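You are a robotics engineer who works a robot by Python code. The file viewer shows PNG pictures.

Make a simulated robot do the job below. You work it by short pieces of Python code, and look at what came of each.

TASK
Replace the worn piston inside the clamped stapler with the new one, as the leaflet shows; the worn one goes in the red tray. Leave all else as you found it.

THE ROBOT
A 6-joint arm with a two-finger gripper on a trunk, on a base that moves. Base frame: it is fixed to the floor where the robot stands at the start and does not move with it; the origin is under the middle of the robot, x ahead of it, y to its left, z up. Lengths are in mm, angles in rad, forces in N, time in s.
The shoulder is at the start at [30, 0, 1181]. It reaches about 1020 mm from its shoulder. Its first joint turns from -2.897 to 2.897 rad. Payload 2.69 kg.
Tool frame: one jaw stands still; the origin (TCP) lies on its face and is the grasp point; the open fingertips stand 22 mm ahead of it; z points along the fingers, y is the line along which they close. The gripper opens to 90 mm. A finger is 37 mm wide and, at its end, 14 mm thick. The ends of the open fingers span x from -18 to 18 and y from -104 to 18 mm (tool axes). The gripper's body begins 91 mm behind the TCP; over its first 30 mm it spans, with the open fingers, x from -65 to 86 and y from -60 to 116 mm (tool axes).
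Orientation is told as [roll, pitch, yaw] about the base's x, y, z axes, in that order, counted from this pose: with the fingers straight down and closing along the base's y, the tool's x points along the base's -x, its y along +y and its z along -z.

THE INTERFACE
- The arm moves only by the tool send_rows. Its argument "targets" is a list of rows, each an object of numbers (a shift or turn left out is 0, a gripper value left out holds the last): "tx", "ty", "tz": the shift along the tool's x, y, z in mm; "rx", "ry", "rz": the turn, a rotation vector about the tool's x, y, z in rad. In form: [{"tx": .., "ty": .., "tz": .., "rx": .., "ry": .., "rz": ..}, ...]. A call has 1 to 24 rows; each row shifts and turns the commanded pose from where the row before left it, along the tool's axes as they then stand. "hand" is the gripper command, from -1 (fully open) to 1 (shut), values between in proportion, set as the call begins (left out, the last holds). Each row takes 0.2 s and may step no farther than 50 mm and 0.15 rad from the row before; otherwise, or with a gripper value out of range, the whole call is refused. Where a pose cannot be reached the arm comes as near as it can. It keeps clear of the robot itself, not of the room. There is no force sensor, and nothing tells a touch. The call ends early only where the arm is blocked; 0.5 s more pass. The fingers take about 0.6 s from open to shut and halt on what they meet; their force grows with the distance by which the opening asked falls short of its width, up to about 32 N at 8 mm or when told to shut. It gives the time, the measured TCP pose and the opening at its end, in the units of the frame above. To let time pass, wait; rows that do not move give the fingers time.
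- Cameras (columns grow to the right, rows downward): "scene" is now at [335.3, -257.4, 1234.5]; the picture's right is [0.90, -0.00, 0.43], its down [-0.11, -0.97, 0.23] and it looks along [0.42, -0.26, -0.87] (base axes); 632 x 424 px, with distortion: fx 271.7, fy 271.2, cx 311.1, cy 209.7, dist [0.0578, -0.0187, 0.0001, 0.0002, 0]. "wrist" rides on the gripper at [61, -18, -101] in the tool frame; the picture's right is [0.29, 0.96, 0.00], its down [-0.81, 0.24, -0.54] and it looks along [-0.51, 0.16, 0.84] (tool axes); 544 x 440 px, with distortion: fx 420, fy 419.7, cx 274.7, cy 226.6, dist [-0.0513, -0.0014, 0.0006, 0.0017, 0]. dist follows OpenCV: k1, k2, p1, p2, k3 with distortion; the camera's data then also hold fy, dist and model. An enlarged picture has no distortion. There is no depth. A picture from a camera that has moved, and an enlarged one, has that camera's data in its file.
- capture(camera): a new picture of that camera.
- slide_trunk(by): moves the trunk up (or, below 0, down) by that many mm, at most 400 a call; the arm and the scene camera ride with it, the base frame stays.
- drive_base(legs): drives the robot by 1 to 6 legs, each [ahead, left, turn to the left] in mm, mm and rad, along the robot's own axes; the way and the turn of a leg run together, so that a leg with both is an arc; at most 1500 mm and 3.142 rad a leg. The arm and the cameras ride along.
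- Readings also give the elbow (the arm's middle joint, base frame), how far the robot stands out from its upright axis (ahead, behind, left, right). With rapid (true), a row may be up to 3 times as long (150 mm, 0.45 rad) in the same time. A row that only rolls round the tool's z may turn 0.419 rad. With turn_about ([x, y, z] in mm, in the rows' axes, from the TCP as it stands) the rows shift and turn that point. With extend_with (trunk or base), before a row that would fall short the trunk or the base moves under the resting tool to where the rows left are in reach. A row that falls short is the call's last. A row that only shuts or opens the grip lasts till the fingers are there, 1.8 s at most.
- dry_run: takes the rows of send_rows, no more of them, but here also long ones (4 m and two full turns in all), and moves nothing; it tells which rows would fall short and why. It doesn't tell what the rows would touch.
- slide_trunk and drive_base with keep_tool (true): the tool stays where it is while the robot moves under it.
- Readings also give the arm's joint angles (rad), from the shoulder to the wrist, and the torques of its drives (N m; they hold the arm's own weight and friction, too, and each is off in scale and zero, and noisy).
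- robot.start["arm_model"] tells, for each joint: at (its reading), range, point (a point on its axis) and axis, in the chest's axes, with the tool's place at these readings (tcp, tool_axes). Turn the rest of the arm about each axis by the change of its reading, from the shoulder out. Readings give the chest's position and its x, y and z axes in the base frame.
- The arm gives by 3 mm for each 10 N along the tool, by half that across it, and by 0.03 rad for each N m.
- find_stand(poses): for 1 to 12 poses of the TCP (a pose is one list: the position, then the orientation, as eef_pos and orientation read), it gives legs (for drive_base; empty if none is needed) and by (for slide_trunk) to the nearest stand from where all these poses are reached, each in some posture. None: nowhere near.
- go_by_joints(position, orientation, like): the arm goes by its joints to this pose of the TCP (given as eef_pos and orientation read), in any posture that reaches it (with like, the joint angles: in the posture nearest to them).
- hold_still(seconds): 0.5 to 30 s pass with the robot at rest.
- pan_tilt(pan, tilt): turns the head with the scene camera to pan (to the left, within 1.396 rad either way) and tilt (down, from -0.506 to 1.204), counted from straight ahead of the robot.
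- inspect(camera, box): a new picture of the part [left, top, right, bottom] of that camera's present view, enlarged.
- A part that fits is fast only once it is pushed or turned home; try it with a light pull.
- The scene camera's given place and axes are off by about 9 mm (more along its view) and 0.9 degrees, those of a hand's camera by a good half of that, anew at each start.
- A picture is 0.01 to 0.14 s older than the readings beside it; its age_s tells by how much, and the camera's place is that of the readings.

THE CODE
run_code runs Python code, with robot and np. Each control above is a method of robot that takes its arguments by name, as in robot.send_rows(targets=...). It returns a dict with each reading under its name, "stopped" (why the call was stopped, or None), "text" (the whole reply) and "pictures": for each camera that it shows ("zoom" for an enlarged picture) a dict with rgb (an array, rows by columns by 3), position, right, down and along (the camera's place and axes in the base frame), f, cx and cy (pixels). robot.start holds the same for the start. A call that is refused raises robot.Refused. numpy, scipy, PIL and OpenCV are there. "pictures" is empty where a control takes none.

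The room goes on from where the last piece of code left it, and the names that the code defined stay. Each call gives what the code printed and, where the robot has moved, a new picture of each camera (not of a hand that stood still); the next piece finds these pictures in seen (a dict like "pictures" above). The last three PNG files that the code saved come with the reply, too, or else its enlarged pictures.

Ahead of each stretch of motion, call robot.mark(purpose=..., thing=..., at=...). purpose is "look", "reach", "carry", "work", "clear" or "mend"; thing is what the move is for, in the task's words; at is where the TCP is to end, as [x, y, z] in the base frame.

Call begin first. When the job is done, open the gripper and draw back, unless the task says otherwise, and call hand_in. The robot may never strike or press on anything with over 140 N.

Request:
begin()

```text
The code runs in /workdir/runs/start0.
time: 0.0
eef_pos: [288.9, -345.0, 1165.7]
orientation: [-0.002, 0.002, -0.001]
gripper_width: 90.0
joint angles: [0.927, 0.134, 0.0, 2.014, 0.0, 0.991, -0.927]
joint torques: [-0.26, -14.82, 0.59, -10.28, 0.01, 0.05, -0.11]
elbow: [86.9, -74.2, 1578.9]
trunk travel left (down, up): [-250.0, 290.0]
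robot x, y, heading: [1.1, 0.1, -0.0]
stands out: [367.0, 270.0, 270.0, 452.0]
chest position: [1.3, -0.8, 1180.1]
chest axes: [[1.0, 0.0, -0.0015], [0.0, 1.0, 0.0014], [0.0015, -0.0014, 1.0]]
head pan, tilt: [-0.45, 0.262]
at 0 s; pictures: scene, wrist
```

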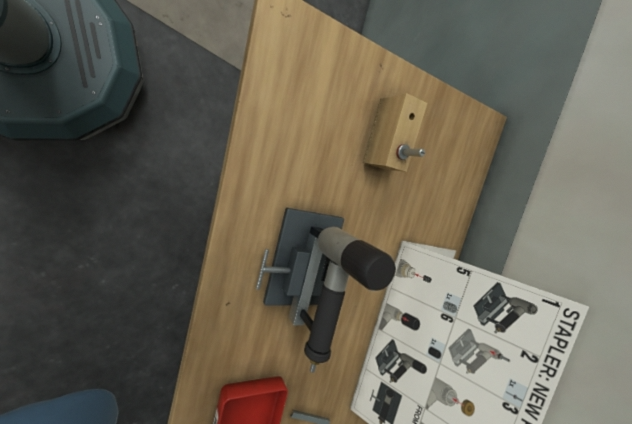

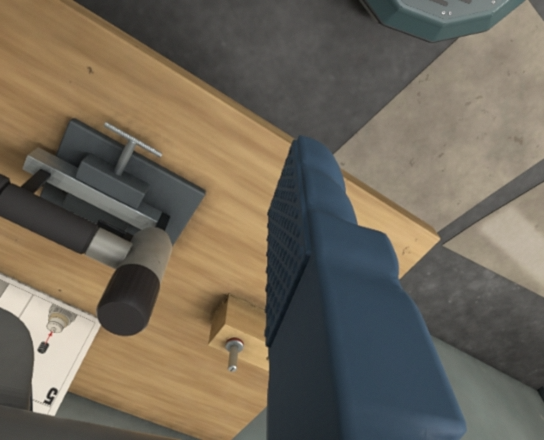

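```python
print(robot.start.keys())
print(robot.start['text'])
print(robot.start['arm_model'])
for k,v in robot.start['pictures'].items():
    print(k,{a:b for a,b in v.items() if a!='rgb'})
r=robot.inspect(camera='scene',box=[340,230,600,424])
from PIL import Image
Image.fromarray(r['pictures']['zoom']['rgb']).save('a.png')
print(r['text'])
print({a:b for a,b in r['pictures']['zoom'].items() if a!='rgb'}, r['pictures']['zoom']['rgb'].shape)
```

```text
dict_keys(['stopped', 'text', 'time', 'eef_pos', 'orientation', 'gripper_width', 'joint angles', 'joint torques', 'elbow', 'trunk travel left (down, up)', 'robot x, y, heading', 'stands out', 'chest position', 'chest axes', 'head pan, tilt', 'pictures', 'arm_model'])
time: 0.0
eef_pos: [288.9, -345.0, 1165.7]
orientation: [-0.002, 0.002, -0.001]
gripper_width: 90.0
joint angles: [0.927, 0.134, 0.0, 2.014, 0.0, 0.991, -0.927]
joint torques: [-0.26, -14.82, 0.59, -10.28, 0.01, 0.05, -0.11]
elbow: [86.9, -74.2, 1578.9]
trunk travel left (down, up): [-250.0, 290.0]
robot x, y, heading: [1.1, 0.1, -0.0]
stands out: [367.0, 270.0, 270.0, 452.0]
chest position: [1.3, -0.8, 1180.1]
chest axes: [[1.0, 0.0, -0.0015], [0.0, 1.0, 0.0014], [0.0015, -0.0014, 1.0]]
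head pan, tilt: [-0.45, 0.262]
{'at': [0.92694, 0.13526, 0.0, 2.01463, 0.0, 0.991, -0.92712], 'range': [[-2.86234, 2.86234], [-1.46608, 2.05949], [0.0, 0.0], [0.03491, 2.56563], [-2.86234, 2.86234], [-2.00713, 2.00713], [-3.00197, 3.00197]], 'point': [[28.5, 1.5, -172.4], [28.3, 1.7, 0.7], [37.9, -11.2, 121.3], [84.0, -72.8, 397.5], [157.3, -170.3, 365.3], [285.4, -341.0, 226.4], [285.5, -341.1, 156.4]], 'axis': [[0.0015, -0.0014, -1.0], [0.7998, 0.6003, 0.0003], [0.0, 0.0, 0.0], [0.7998, 0.6003, 0.0003], [0.5032, -0.6702, -0.5455], [0.7998, 0.6003, 0.0003], [0.0019, -0.002, -1.0]], 'slides': [False, False, False, False, False, False, False], 'tcp': [285.8, -341.5, -11.6], 'tool_axes': [[-1.0, -0.0001, -0.0019], [-0.0001, 1.0, -0.002], [0.0019, -0.002, -1.0]]}
scene {'position': array([ 335.3, -257.4, 1234.5]), 'right': array([ 9.011e-01, -3.000e-04,  4.337e-01]), 'down': array([-0.1122, -0.9661,  0.2324]), 'along': array([ 0.4189, -0.258 , -0.8706]), 'f': 271.7, 'cx': 311.1, 'cy': 209.7, 'fy': 271.2, 'dist': array([ 0.0578, -0.0187,  0.0001,  0.0002,  0.    ]), 'model': 'radial', 'age_s': 0.016}
wrist {'position': array([ 229.2, -363.5, 1268.2]), 'right': array([-2.885e-01,  9.575e-01,  8.000e-04]), 'down': array([0.8094, 0.2434, 0.5345]), 'along': array([ 0.5116,  0.1548, -0.8451]), 'f': 420.0, 'cx': 274.7, 'cy': 226.6, 'fy': 419.7, 'dist': array([-0.0513, -0.0014,  0.0006,  0.0017,  0.    ]), 'model': 'radial', 'age_s': 0.041}
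2.23 times; it has an f, cx and cy of its own
{'position': array([ 335.3, -257.4, 1234.5]), 'right': array([ 9.011e-01, -3.000e-04,  4.337e-01]), 'down': array([-0.1122, -0.9661,  0.2324]), 'along': array([ 0.4189, -0.258 , -0.8706]), 'f': 604.7, 'cx': -24.3, 'cy': -43.5, 'age_s': 0.016} (421, 632, 3)
at 0 s; pictures: a.png
```

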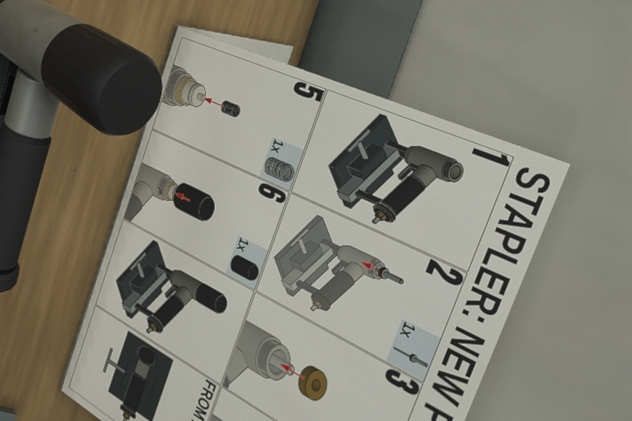

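```python
def zoom(cam,box,name=None,rot=0):
    r=robot.inspect(camera=cam,box=box)
    p=r['pictures']['zoom']
    if name:
        im=Image.fromarray(p['rgb'])
        if rot: im=im.rotate(rot,expand=True)
        im.save(name)
    return p
z1=zoom('scene',[240,190,420,390],'a.png')
z2=zoom('scene',[345,80,465,180],'b.png')
z3=zoom('scene',[190,340,370,424],'c.png')
```

```text
at 0 s; pictures: a.png, b.png, c.png
```

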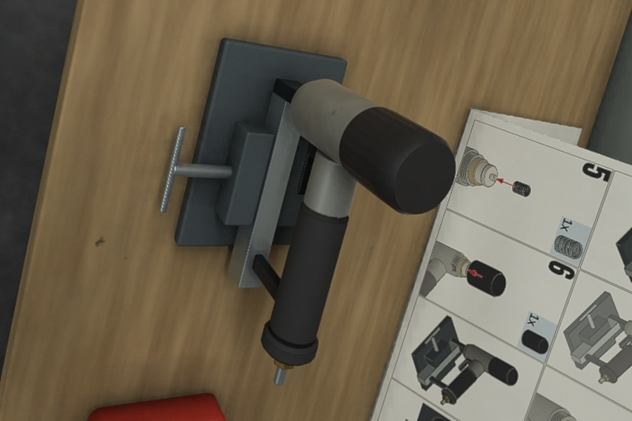

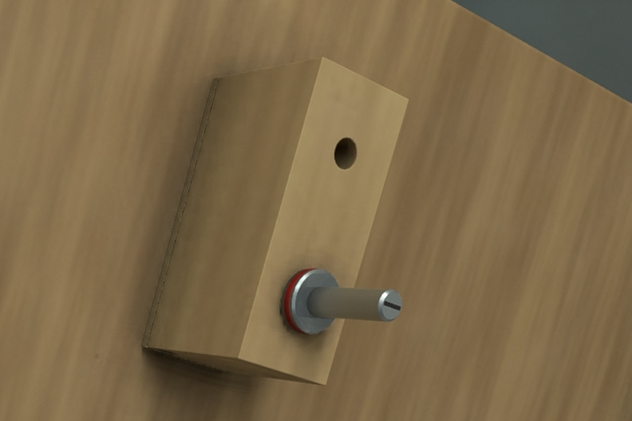

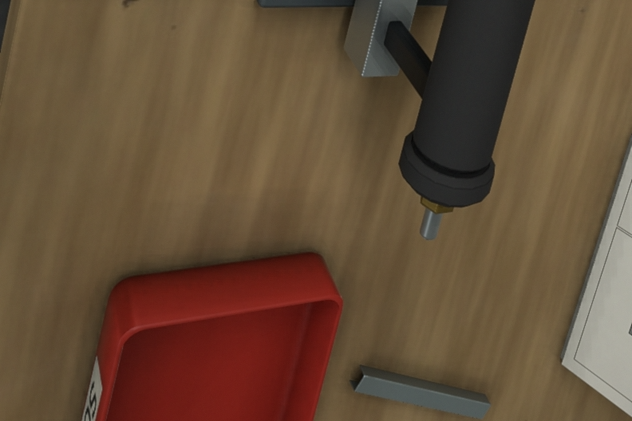

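```python
S0=robot.start['pictures']['scene']; W0=robot.start['pictures']['wrist']
robot.mark(purpose='look',thing='leaflet',at=[288.9,-345.0,1165.7])
r=robot.pan_tilt(pan=-0.85,tilt=0.262)
print(r['text'])
for k,v in r['pictures'].items():
    print(k,{a:b for a,b in v.items() if a!='rgb'})
```

```text
time: 1.3
eef_pos: [289.0, -345.2, 1165.4]
orientation: [0.0, 0.002, -0.001]
gripper_width: 90.0
joint angles: [0.927, 0.136, 0.0, 2.014, 0.0, 0.991, -0.927]
joint torques: [-0.13, -14.98, 0.6, -10.31, 0.05, -0.01, -0.13]
elbow: [88.0, -76.8, 1577.5]
trunk travel left (down, up): [-250.0, 290.0]
robot x, y, heading: [1.1, 0.1, -0.0]
stands out: [383.0, 270.0, 270.0, 452.0]
chest position: [1.3, -0.8, 1180.1]
chest axes: [[1.0, 0.0, -0.0015], [0.0, 1.0, 0.0014], [0.0015, -0.0014, 1.0]]
head pan, tilt: [-0.848, 0.262]
at 1 s; pictures: scene, wrist
```

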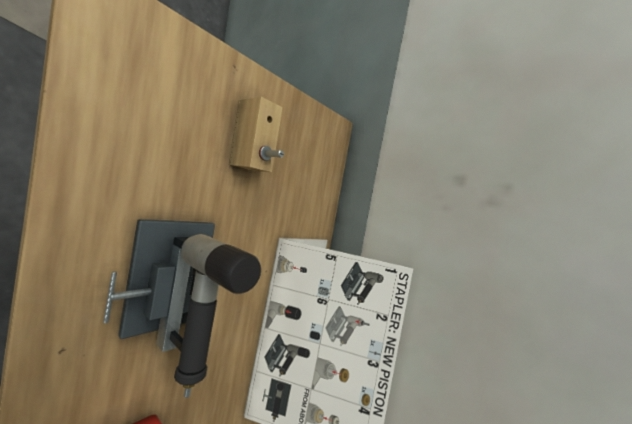

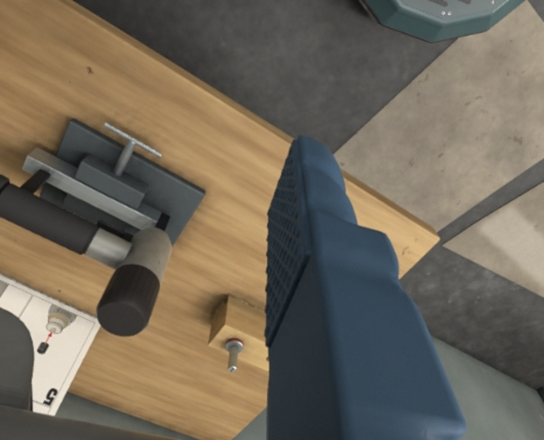

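```python
S1=seen['scene']
print({a:b for a,b in S1.items() if a!='rgb'})
from scipy.spatial.transform import Rotation as Rot
def Rc(p): return np.array([p['right'],p['down'],p['along']]).T
dR=Rc(S1)@Rc(S0).T
rv=Rot.from_matrix(dR).as_rotvec(); print(rv,np.linalg.norm(rv), rv/np.linalg.norm(rv))
z=zoom('scene',[230,230,430,424],'a.png',90)
```

```text
{'position': array([ 369. , -257.7, 1259.5]), 'right': array([ 0.6626, -0.0013,  0.7489]), 'down': array([-0.1938, -0.9663,  0.1697]), 'along': array([ 0.7234, -0.2576, -0.6406]), 'f': 271.7, 'cx': 311.1, 'cy': 209.7, 'fy': 271.2, 'dist': array([ 0.0578, -0.0187,  0.0001,  0.0002,  0.    ]), 'model': 'radial', 'age_s': 0.016}
[ 0.00099768 -0.3978661  -0.00054437] 0.39786772279307325 [ 0.00250757 -0.99999592 -0.00136822]
at 1 s; pictures: a.png
```

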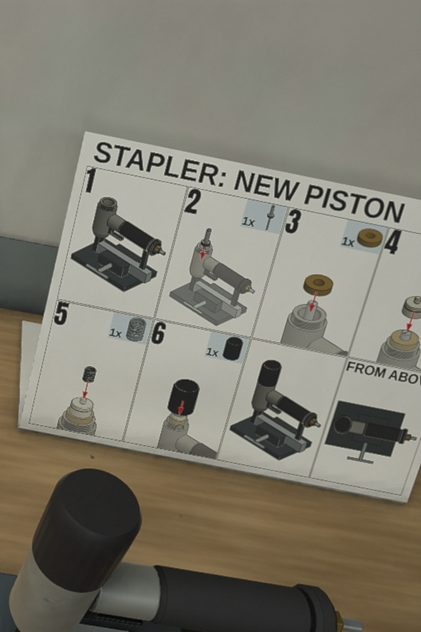

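```python
r=robot.pan_tilt(pan=-0.5,tilt=0.68)
S2=robot.capture(camera='scene')['pictures']['scene']
print({a:b for a,b in S2.items() if a!='rgb'})
```

```text
{'position': array([ 335.5, -300.4, 1245.5]), 'right': array([ 8.782e-01, -8.000e-04,  4.783e-01]), 'down': array([-0.3009, -0.7782,  0.5512]), 'along': array([ 0.3718, -0.628 , -0.6837]), 'f': 271.7, 'cx': 311.1, 'cy': 209.7, 'fy': 271.2, 'dist': array([ 0.0578, -0.0187,  0.0001,  0.0002,  0.    ]), 'model': 'radial', 'age_s': 0.025}
at 3 s; pictures: scene, wrist
```

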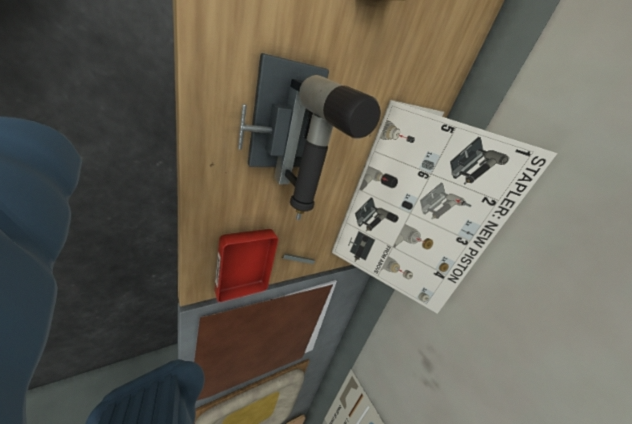

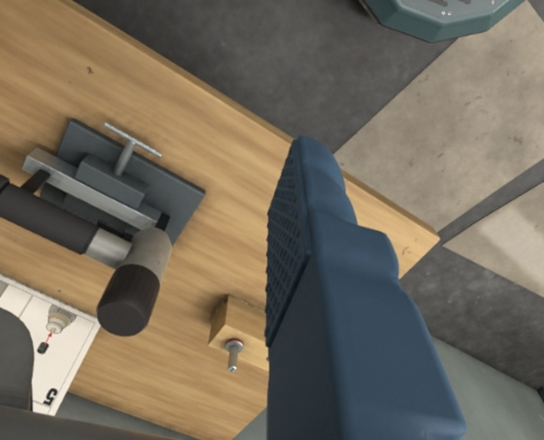

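```python
def zoom2(cam,box,name=None,rot=0,sc=1):
    r=robot.inspect(camera=cam,box=box)
    p=r['pictures']['zoom']
    if name:
        im=Image.fromarray(p['rgb'])
        if sc!=1: im=im.resize((int(im.width*sc),int(im.height*sc)),Image.LANCZOS)
        if rot: im=im.rotate(rot,expand=True,resample=Image.BICUBIC)
        im.save(name)
    return p
z=zoom2('scene',[325,90,565,320],'a.png',115,1.6)
z=zoom2('scene',[415,120,540,225],'b.png',115,1.6)
z=zoom2('scene',[370,210,480,315],'c.png',115,1.6)
```

```text
at 3 s; pictures: a.png, b.png, c.png
```

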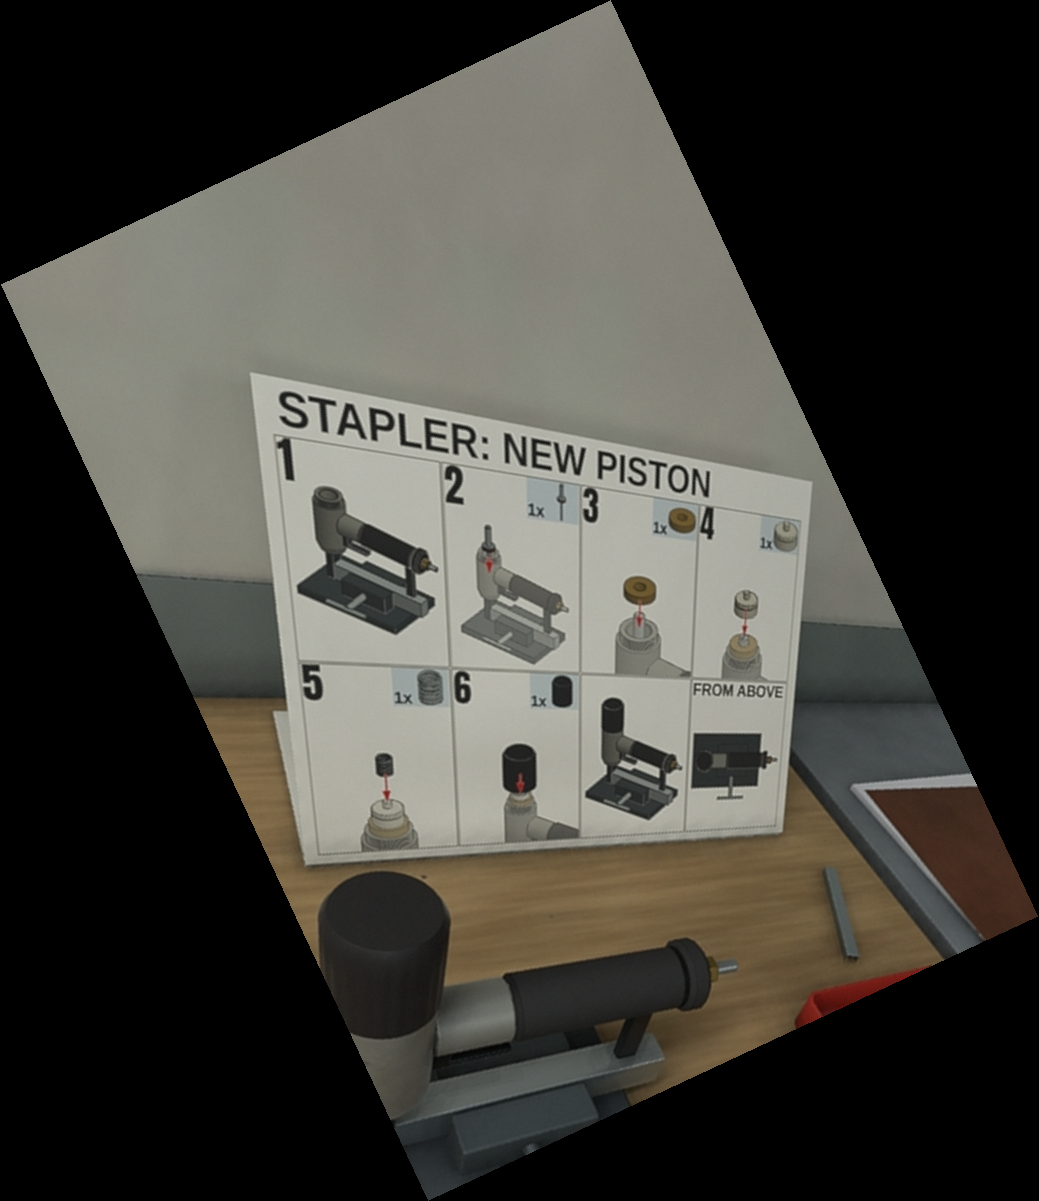

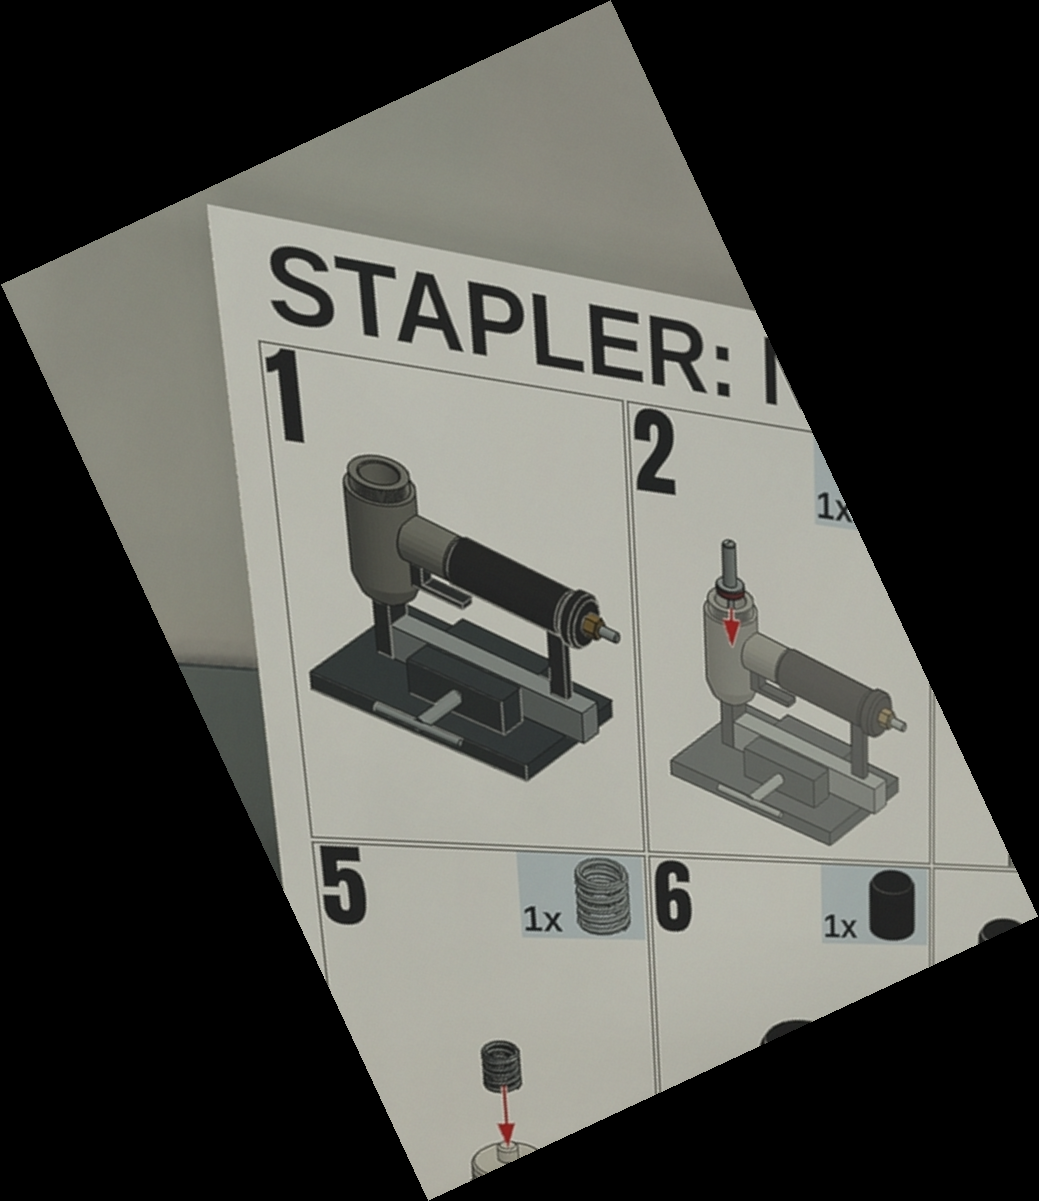

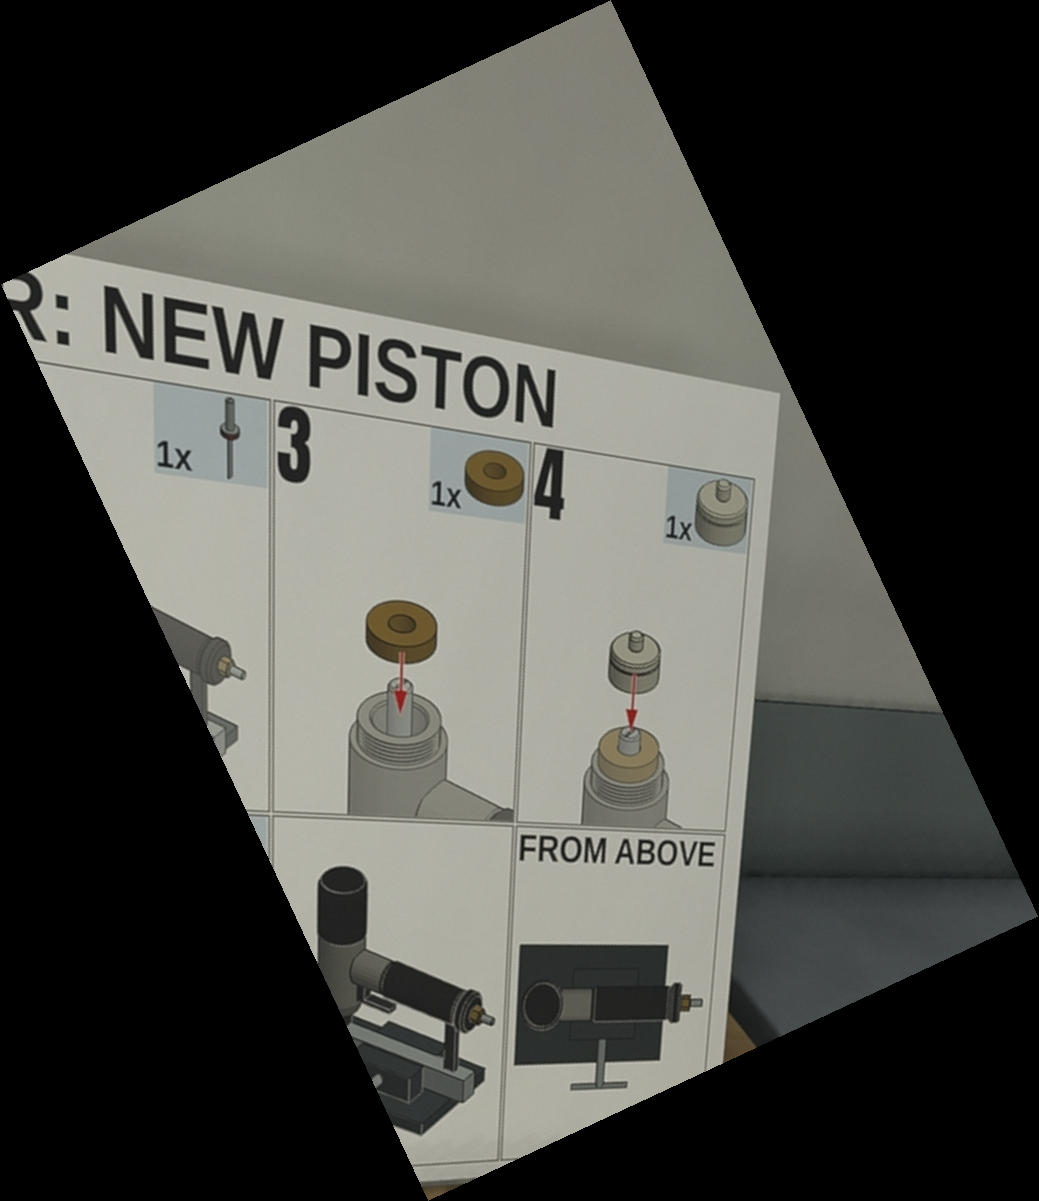

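```python
z=zoom2('scene',[355,100,460,205],'a.png',115,1.6)
z=zoom2('scene',[420,180,490,245],'b.png',115,1.6)
z=zoom2('scene',[200,215,340,315],'c.png',90,1.5)
```

```text
at 3 s; pictures: a.png, b.png, c.png
```

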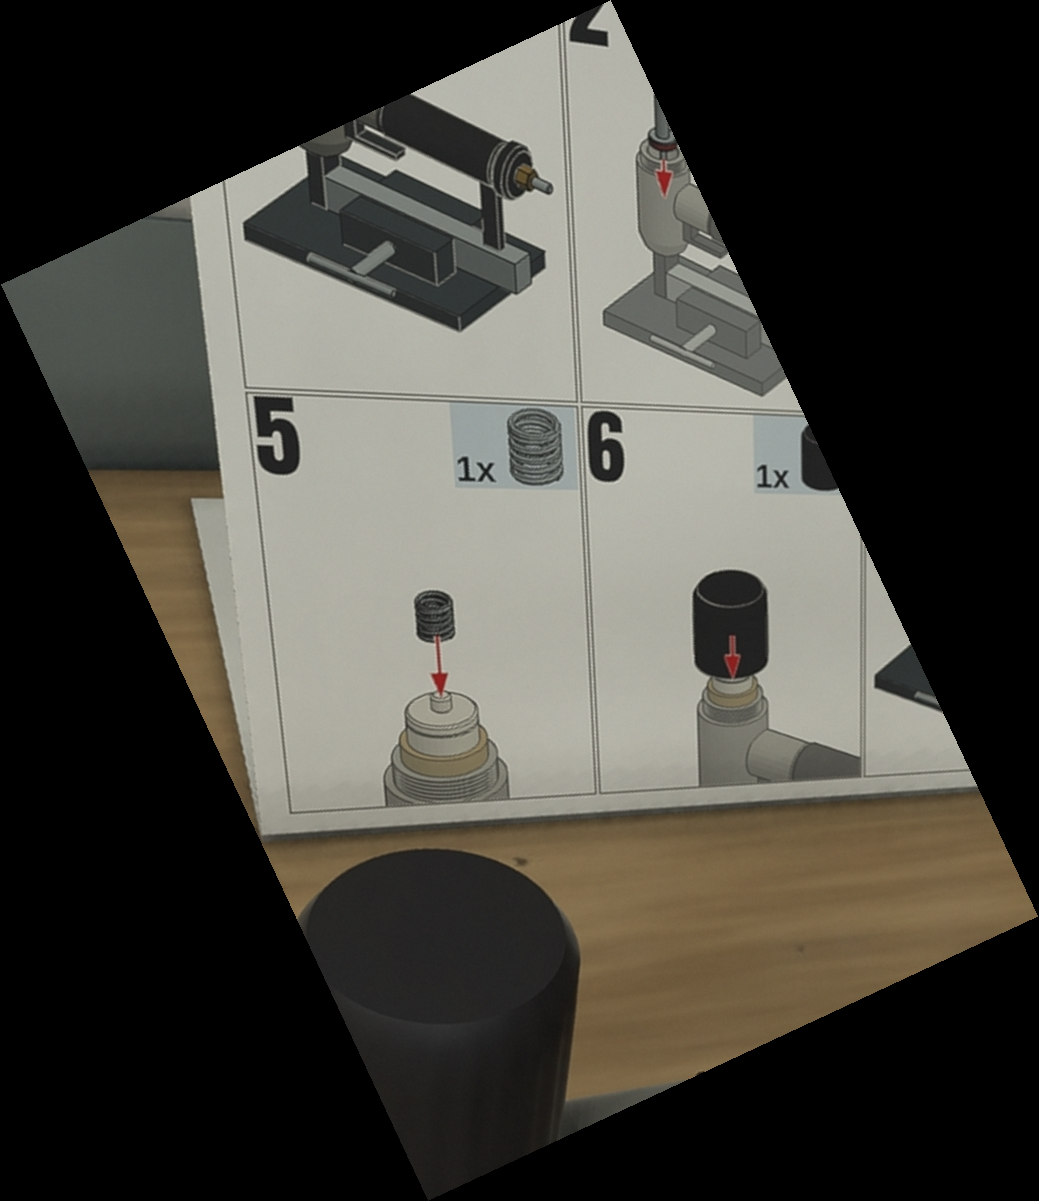

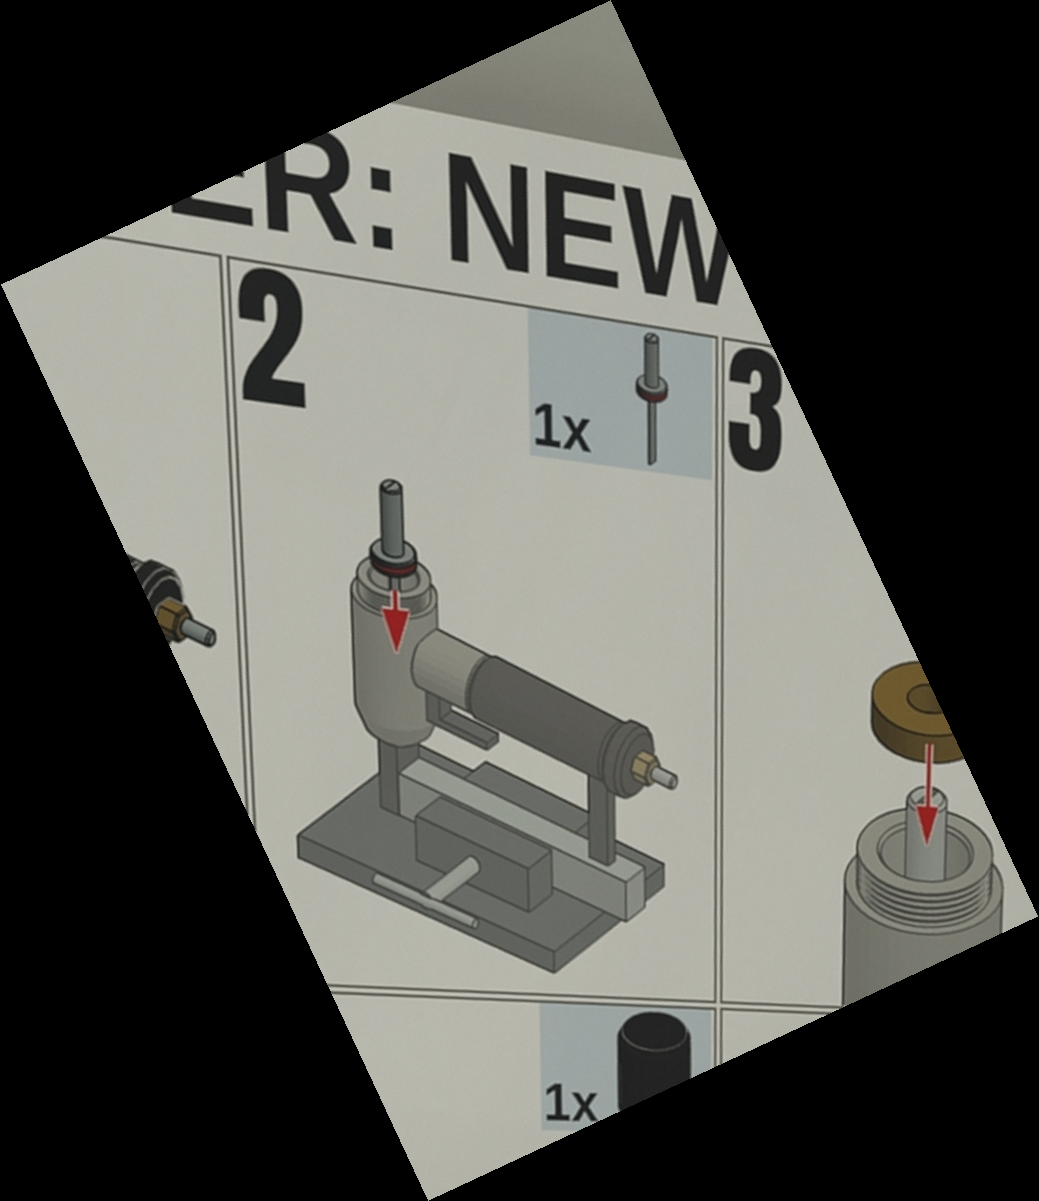

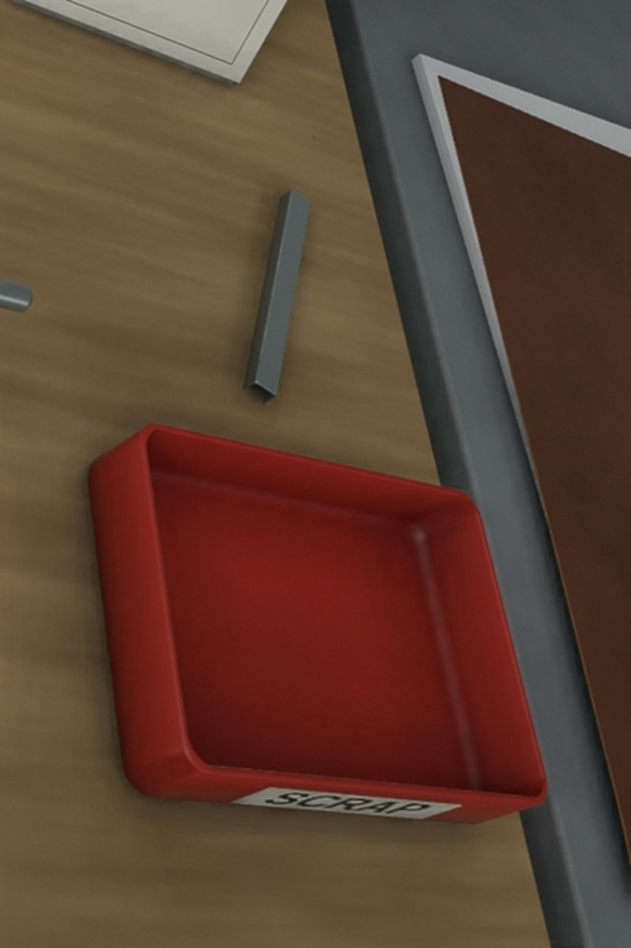

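```python
import cv2
def ray(p,uv):
    fx=p['f']; fy=p.get('fy',fx)
    K=np.array([[fx,0,p['cx']],[0,fy,p['cy']],[0,0,1]])
    d=p.get('dist',np.zeros(5))
    n=cv2.undistortPointsIter(np.array([[uv]],float),K,np.array(d,float),None,None,(3,50,1e-9))[0,0]
    v=Rc(p)@np.array([n[0],n[1],1.0]); return np.array(p['position'],float),v/np.linalg.norm(v)
def proj(p,X):
    X=np.atleast_2d(np.array(X,float))
    fx=p['f']; fy=p.get('fy',fx)
    K=np.array([[fx,0,p['cx']],[0,fy,p['cy']],[0,0,1]])
    d=np.array(p.get('dist',np.zeros(5)),float)
    c=(X-p['position'])@np.linalg.inv(Rc(p)).T
    uv,_=cv2.projectPoints(c,np.zeros(3),np.zeros(3),K,d); return uv[:,0,:]
def tri(obs):
    A=np.zeros((3,3));b=np.zeros(3);rs=[]
    for p,uv in obs:
        o,v=ray(p,uv);M=np.eye(3)-np.outer(v,v);A+=M;b+=M@o;rs.append((o,M))
    X=np.linalg.solve(A,b); return X.round(1),[round(float(np.linalg.norm(M@(X-o))),1) for o,M in rs]
def onz(p,uv,z):
    o,v=ray(p,uv); return (o+v*(z-o[2])/v[2]).round(1)
w1=zoom2('wrist',[0,100,260,350],'a.png')
w2=zoom2('wrist',[180,280,300,390],'b.png')
s3=zoom2('scene',[225,30,405,230],'c.png')
```

```text
at 3 s; pictures: a.png, b.png, c.png
```

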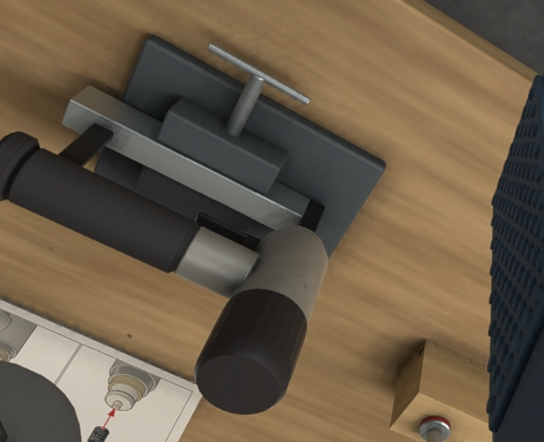

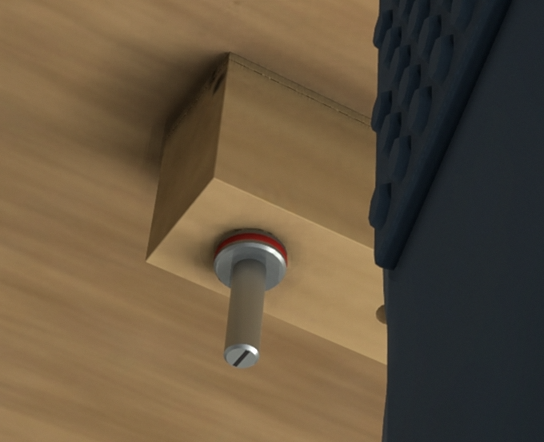

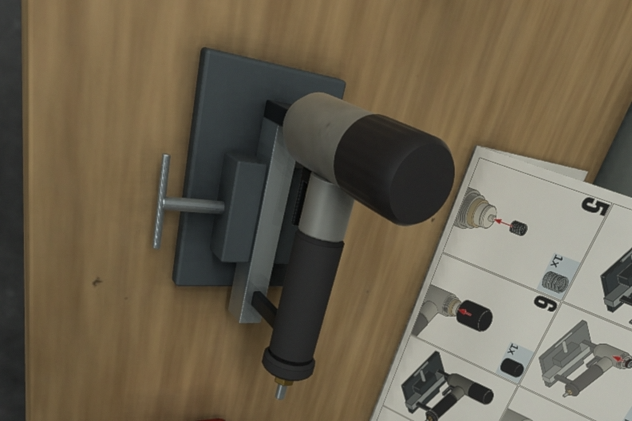

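```python
print('cap top',tri([(z1,(424,175)),(w1,(241,384)),(s3,(421,180))]))
print('cap top s/w',tri([(z1,(424,175)),(w1,(241,384))]))
print('vice corner near-left',tri([(z1,(223,39)),(w1,(385,165)),(s3,(203,48))]))
print('vice corner near-right',tri([(z1,(176,244)),(w1,(151,35)),(s3,(174,285))]))
print('T end 1',tri([(z1,(183,127)),(w1,(309,101)),(s3,(166,154))]))
print('T end 2',tri([(z1,(163,211)),(w1,(209,47)),(s3,(156,248))]))
print('piston top',tri([(z2,(392,305)),(w2,(241,357))]))
print('block top corner near right',tri([(z2,(239,358)),(w2,(214,177))]))
print('block top corner far right',tri([(z2,(326,385)),(w2,(146,261))]))
print('block bottom corner near right',tri([(z2,(143,347)),(w2,(229,53))]))
print('table corner',tri([(S0,(261,-6)),(W0,(439,237))]))
print('leaflet corner',tri([(z1,(472,109)),(w1,(201,386)),(s3,(477,146))]))
```

```text
cap top (array([ 549. , -421.7,  984.9]), [4.8, 6.7, 2.0])
cap top s/w (array([ 546.5, -421. ,  986. ]), [5.7, 5.7])
vice corner near-left (array([ 496.6, -378.4,  791.1]), [3.0, 3.5, 0.6])
vice corner near-right (array([ 441.8, -546.7,  807.9]), [4.8, 8.2, 3.8])
T end 1 (array([ 449.9, -437.3,  819.5]), [4.1, 5.5, 1.5])
T end 2 (array([ 429.1, -502.8,  825.5]), [3.8, 5.9, 2.4])
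piston top (array([ 712.2, -282.7,  882.2]), [4.5, 4.5])
block top corner near right (array([ 673.4, -306.2,  837.9]), [4.3, 4.3])
block top corner far right (array([ 723.9, -320.6,  838.2]), [4.7, 4.7])
block bottom corner near right (array([ 672.3, -307. ,  771.2]), [3.7, 3.7])
table corner (array([461.3, -71.5, 812.2]), [4.0, 4.0])
leaflet corner (array([ 804.3, -501.1,  764.8]), [6.1, 6.7, 1.0])
at 3 s; pictures: none, as the robot has not moved
```

```python
for n,uv in [('tray rim a',(222,241)),('tray rim b',(279,238)),('tray rim c',(265,290)),('tray rim d',(217,300))]:
    print(n,onz(S2,uv,805))
for n,uv in [('table near right',(179,305)),('table near',(173,0)),('table right edge',(352,265)),('leaflet bl',(391,101)),('leaflet br',(332,252)),('staples',(284,256)),('staples',(314,261))]:
    print(n,onz(S2,uv,775))
print('far left',onz(S0,(507,118),775),'near-left',onz(W0,(439,237),775))
print('leaflet tl',tri([(S0,(588,307)),(S2,(557,153)),(S1,(413,268))]))
zoom2('scene',[0,100,260,424],'a.png',0,1.5)
zoom2('wrist',[0,200,544,440],'b.png',0,1.5)
Image.fromarray(S2['rgb']).resize((1264,848),Image.LANCZOS).save('c.png')
```

```text
tray rim a [ 364.5 -707.2  805. ]
tray rim b [ 488.3 -757.9  805. ]
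tray rim c [ 434.4 -927.2  805. ]
tray rim d [ 317.1 -884.9  805. ]
table near right [ 236.6 -884.5  775. ]
table near [ 393.8 -316.5  775. ]
table right edge [  751.8 -1040.2   775. ]
leaflet bl [ 795.4 -497.9  775. ]
leaflet br [ 664.5 -928.6  775. ]
staples [ 507.6 -861.7  775. ]
staples [ 601.1 -935.   775. ]
far left [1112.6 -214.8  775. ] near-left [477.2 -44.6 775. ]
leaflet tl (array([ 902.1, -523.3, 1069.9]), [0.4, 2.2, 2.2])
at 3 s; pictures: a.png, b.png, c.png
```

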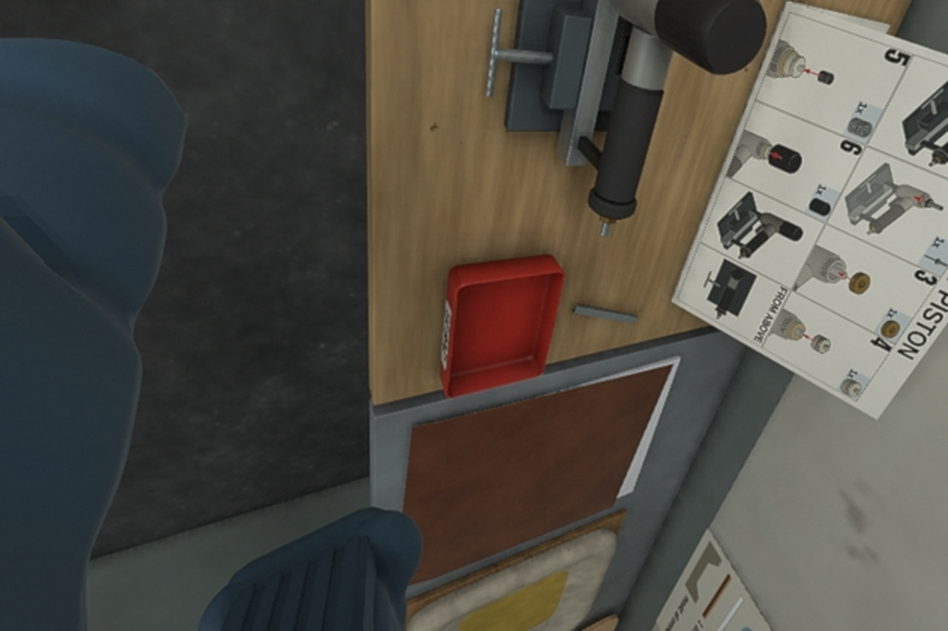

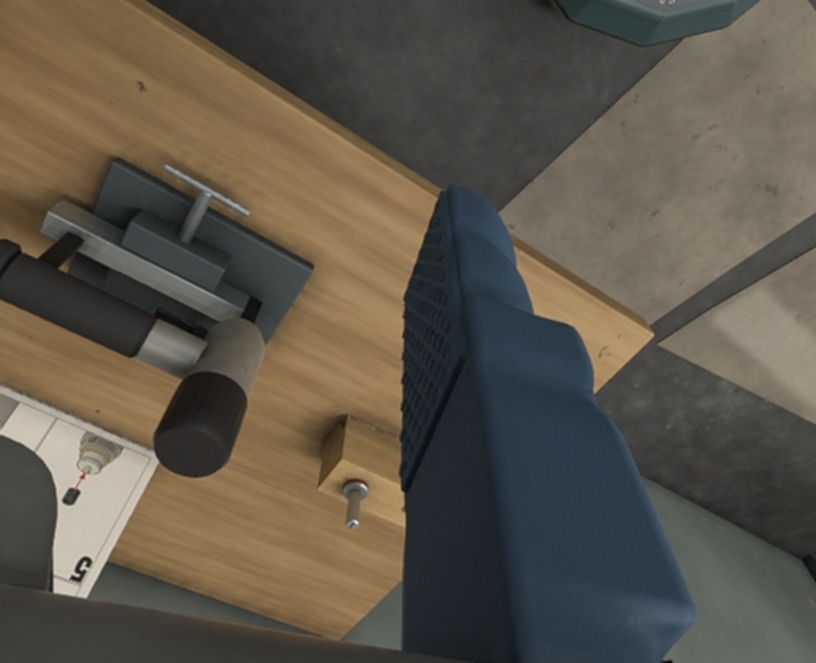

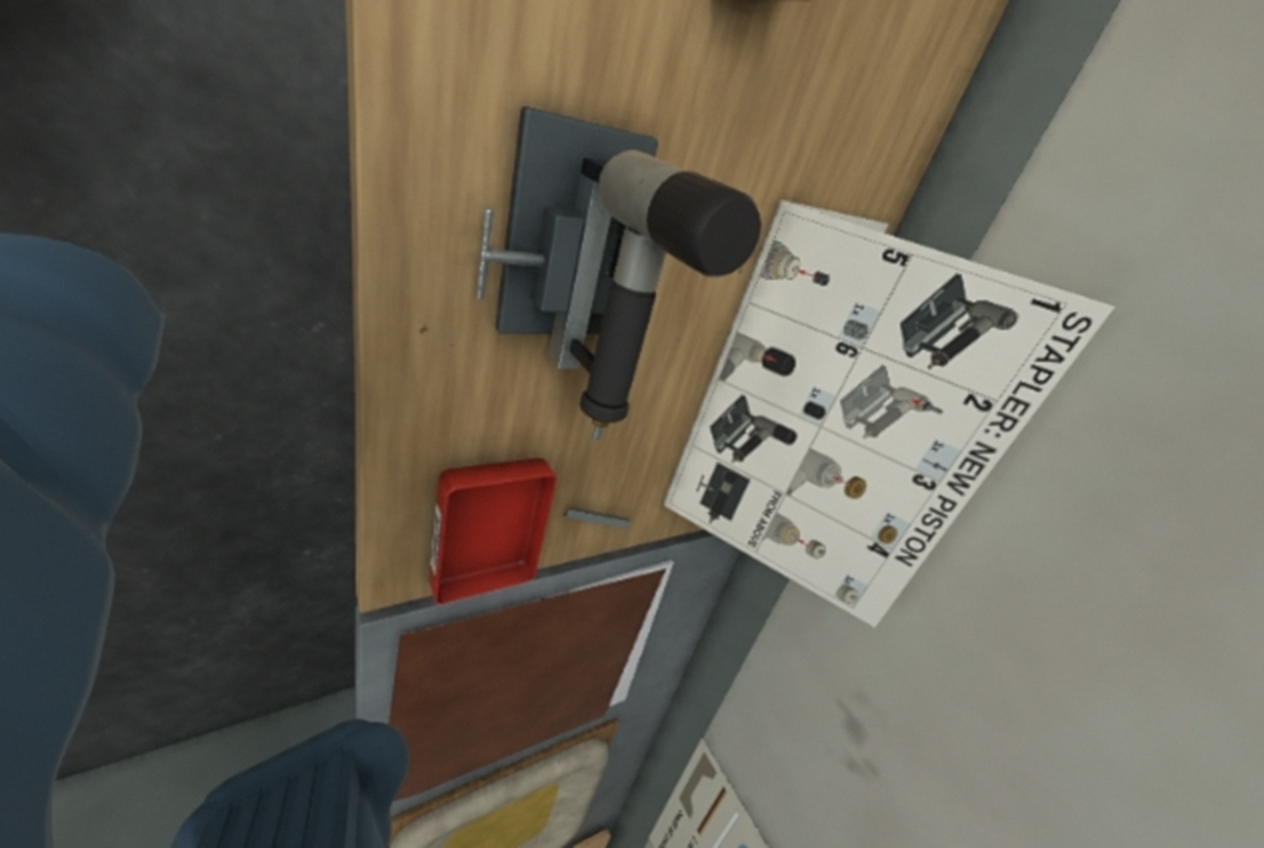

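```python
R0=np.diag([-1.,1,-1])
def RR(rpy): return Rot.from_euler('xyz',rpy).as_matrix()@R0
def rpy_of(R): return Rot.from_matrix(R@R0).as_euler('xyz')
last=r
def row_between(p0,Ra,p1,Rb):
    t=Ra.T@(np.array(p1)-np.array(p0)); w=Rot.from_matrix(Ra.T@Rb).as_rotvec()
    return dict(tx=float(t[0]),ty=float(t[1]),tz=float(t[2]),rx=float(w[0]),ry=float(w[1]),rz=float(w[2]))
def rows_of(p,R,poses):
    out=[]
    for q,Q in poses:
        out.append(row_between(p,R,q,Q)); p,R=q,Q
    return out
p0=np.array(r['eef_pos']);Ra=RR(r['orientation'])
def dry(poses):
    d=robot.dry_run(targets=rows_of(p0,Ra,[(np.array(q,float),RR(o)) for q,o in poses])); print(d['text']); return d
d=dry([([548,-400,1060],[0,0,0]),([548,-400,965],[0,0,0])]); print(d.keys())
dry([([548,-400,1060],[0,0,0]),([712,-280,1000],[0,0,0]),([712,-280,870],[0,0,0])])
dry([([548,-400,1060],[0,0,0]),([400,-820,950],[0,0,0])])
dry([([548,-400,1060],[0,0,-1.5]),([548,-430,965],[0,0,-3])])
print(robot.find_stand(poses=[[548,-400,965,0,0,0],[712,-280,870,0,0,0],[400,-820,900,0,0,0]])['text'])
```

```text
every row is in reach
dict_keys(['stopped', 'text', 'every row is in reach', 'pictures'])
every row is in reach
would fall short: row 2 (row 2: the arm is stretched; short by 175.0 mm and 0.0 rad; no clear posture reaches the last pose from here; it does with the base 0.0 mm ahead and -200.0 to the left; with extend_with the robot looks for a place from which the rows are in reach)
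every row is in reach
legs: [[150.0, -225.0, 0.0]]
by: 0.0
at 3 s; pictures: scene, wrist
```

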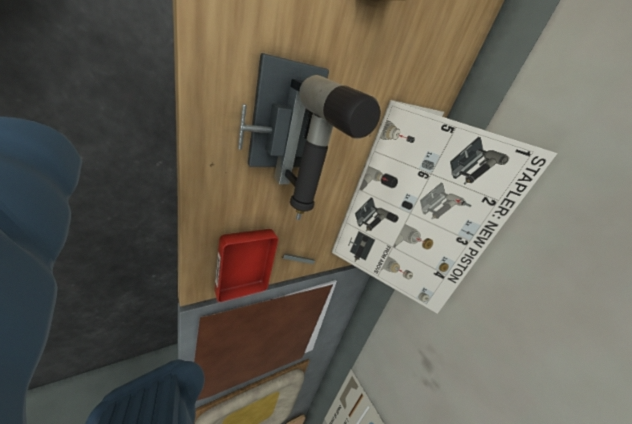

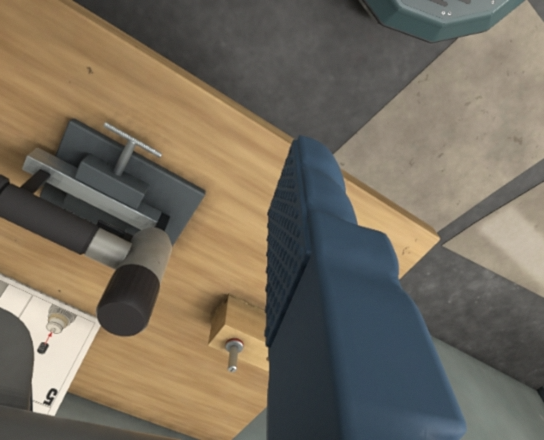

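```python
LOG=[]; PICS={}
def state(r):
    global last
    last=r; LOG.append({k:v for k,v in r.items() if k not in('pictures','text')})
    return r
def cur(): return np.array(last['eef_pos'],float),RR(last['orientation'])
def show(r=None):
    r=r or last
    print('t',r['time'],'pos',r['eef_pos'],'rpy',r['orientation'],'w',r['gripper_width'],'stopped',r['stopped']); print('  q',r['joint angles'],'tau',r['joint torques'],'chest',r['chest position'])
def yaw_now():
    q=last['joint angles']; y=last['orientation'][2]; g=-(q[0]+q[6])
    return y+2*np.pi*round((g-y)/(2*np.pi))
def path(wps,step=35,astep=0.13,rollstep=0.3,start=None):
    # wps: list of (pos,rpy unwrapped); returns poses along the polyline
    if start is None:
        p=np.array(last['eef_pos'],float); o=np.array([last['orientation'][0],last['orientation'][1],yaw_now()])
    else: p,o=np.array(start[0],float),np.array(start[1],float)
    out=[]
    for w in wps:
        q=np.array(w[0],float);oo=np.array(w[1],float); st=w[2] if len(w)>2 else step
        n=int(max(1,np.ceil(np.linalg.norm(q-p)/st),np.ceil(np.linalg.norm(oo-o)/astep)))
        for i in range(1,n+1): out.append((p+(q-p)*i/n,RR(o+(oo-o)*i/n)))
        p,o=q,oo
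    return out
def send(poses,hand=None,dry=False,**kw):
    p,R=cur(); rows=rows_of(p,R,poses)
    if dry:
        d=robot.dry_run(targets=rows[:24]); print(len(rows),d['text']); return d
    while rows:
        a=dict(targets=rows[:24],**kw)
        if hand is not None: a['hand']=hand
        r=state(robot.send_rows(**a)); rows=rows[24:]
        if r['stopped']: break
    show(r); return r
def keep(name,p):
    p=dict(p); p['tcp']=np.array(last['eef_pos'],float); p['Rt']=RR(last['orientation']); PICS[name]=p; return p
def snap(name,cam='wrist'):
    return keep(name,robot.capture(camera=cam)['pictures'][cam])
def zsnap(name,cam,box,save=None,sc=1):
    p=keep(name,robot.inspect(camera=cam,box=[int(round(b)) for b in box])['pictures']['zoom']); p['cam']=cam
    if save:
        im=Image.fromarray(p['rgb'])
        if sc!=1: im=im.resize((int(im.width*sc),int(im.height*sc)),Image.LANCZOS)
        im.save(save)
    return p
def zat(name,cam,X,half,save=None,sc=1):
    p=robot.capture(camera=cam)['pictures'][cam]; u,v=proj(p,X)[0]
    h,w=p['rgb'].shape[:2]; hv=half*h/w
    u=min(max(u,half),w-half); v=min(max(v,hv),h-hv)
    return zsnap(name,cam,[u-half,v-hv,u+half,v+hv],save,sc)
state(r)
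snap('wA'); CAP=np.array([548,-421,985.])
zat('wA_cap','wrist',CAP,60,'a.png')
P=path([([400,-385,1115],[0,0,-1.0])],astep=0.14)
send(path([([400,-385,1115],[0,0,-1.0]),([500,-420,1070],[0,0,-2.2]),([555,-450,1035],[0,0,-3.4])],astep=0.149),dry=True)
robot.mark(purpose='reach',thing='cap of the stapler',at=[554,-444,965])
r=send(P); print(r['pictures'].keys())
snap('wB'); zat('wB_cap','wrist',CAP,70,'b.png'); snap('sB','scene')
print({a:b for a,b in PICS['sB'].items() if a!='rgb'})
```

```text
25 every row is in reach
t 5.4 pos [401.6, -383.6, 1117.5] rpy [0.004, -0.002, -0.999] w 90.0 stopped None
  q [0.805, 0.412, 0.0, 1.765, 0.003, 0.96, 0.194] tau [-0.73, -21.47, 0.67, -9.86, -0.02, 0.1, -0.09] chest [3.0, -2.3, 1181.0]
dict_keys([])
{'position': array([ 462.8, -397.9, 1195.7]), 'right': array([ 0.4728, -0.7379,  0.4815]), 'down': array([-0.8189, -0.1662,  0.5493]), 'along': array([-0.3253, -0.6541, -0.6829]), 'f': 271.7, 'cx': 311.1, 'cy': 209.7, 'fy': 271.2, 'dist': array([ 0.0578, -0.0187,  0.0001,  0.0002,  0.    ]), 'model': 'radial', 'age_s': 0.043, 'tcp': array([ 401.6, -383.6, 1117.5]), 'Rt': array([[-5.41142424e-01,  8.40919205e-01,  4.44598971e-03],
       [ 8.40928580e-01,  5.41145905e-01,  4.82722306e-04],
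       [-1.99999867e-03,  3.99998133e-03, -9.99990000e-01]])}
at 5 s; pictures: scene, wrist, a.png, b.png
```

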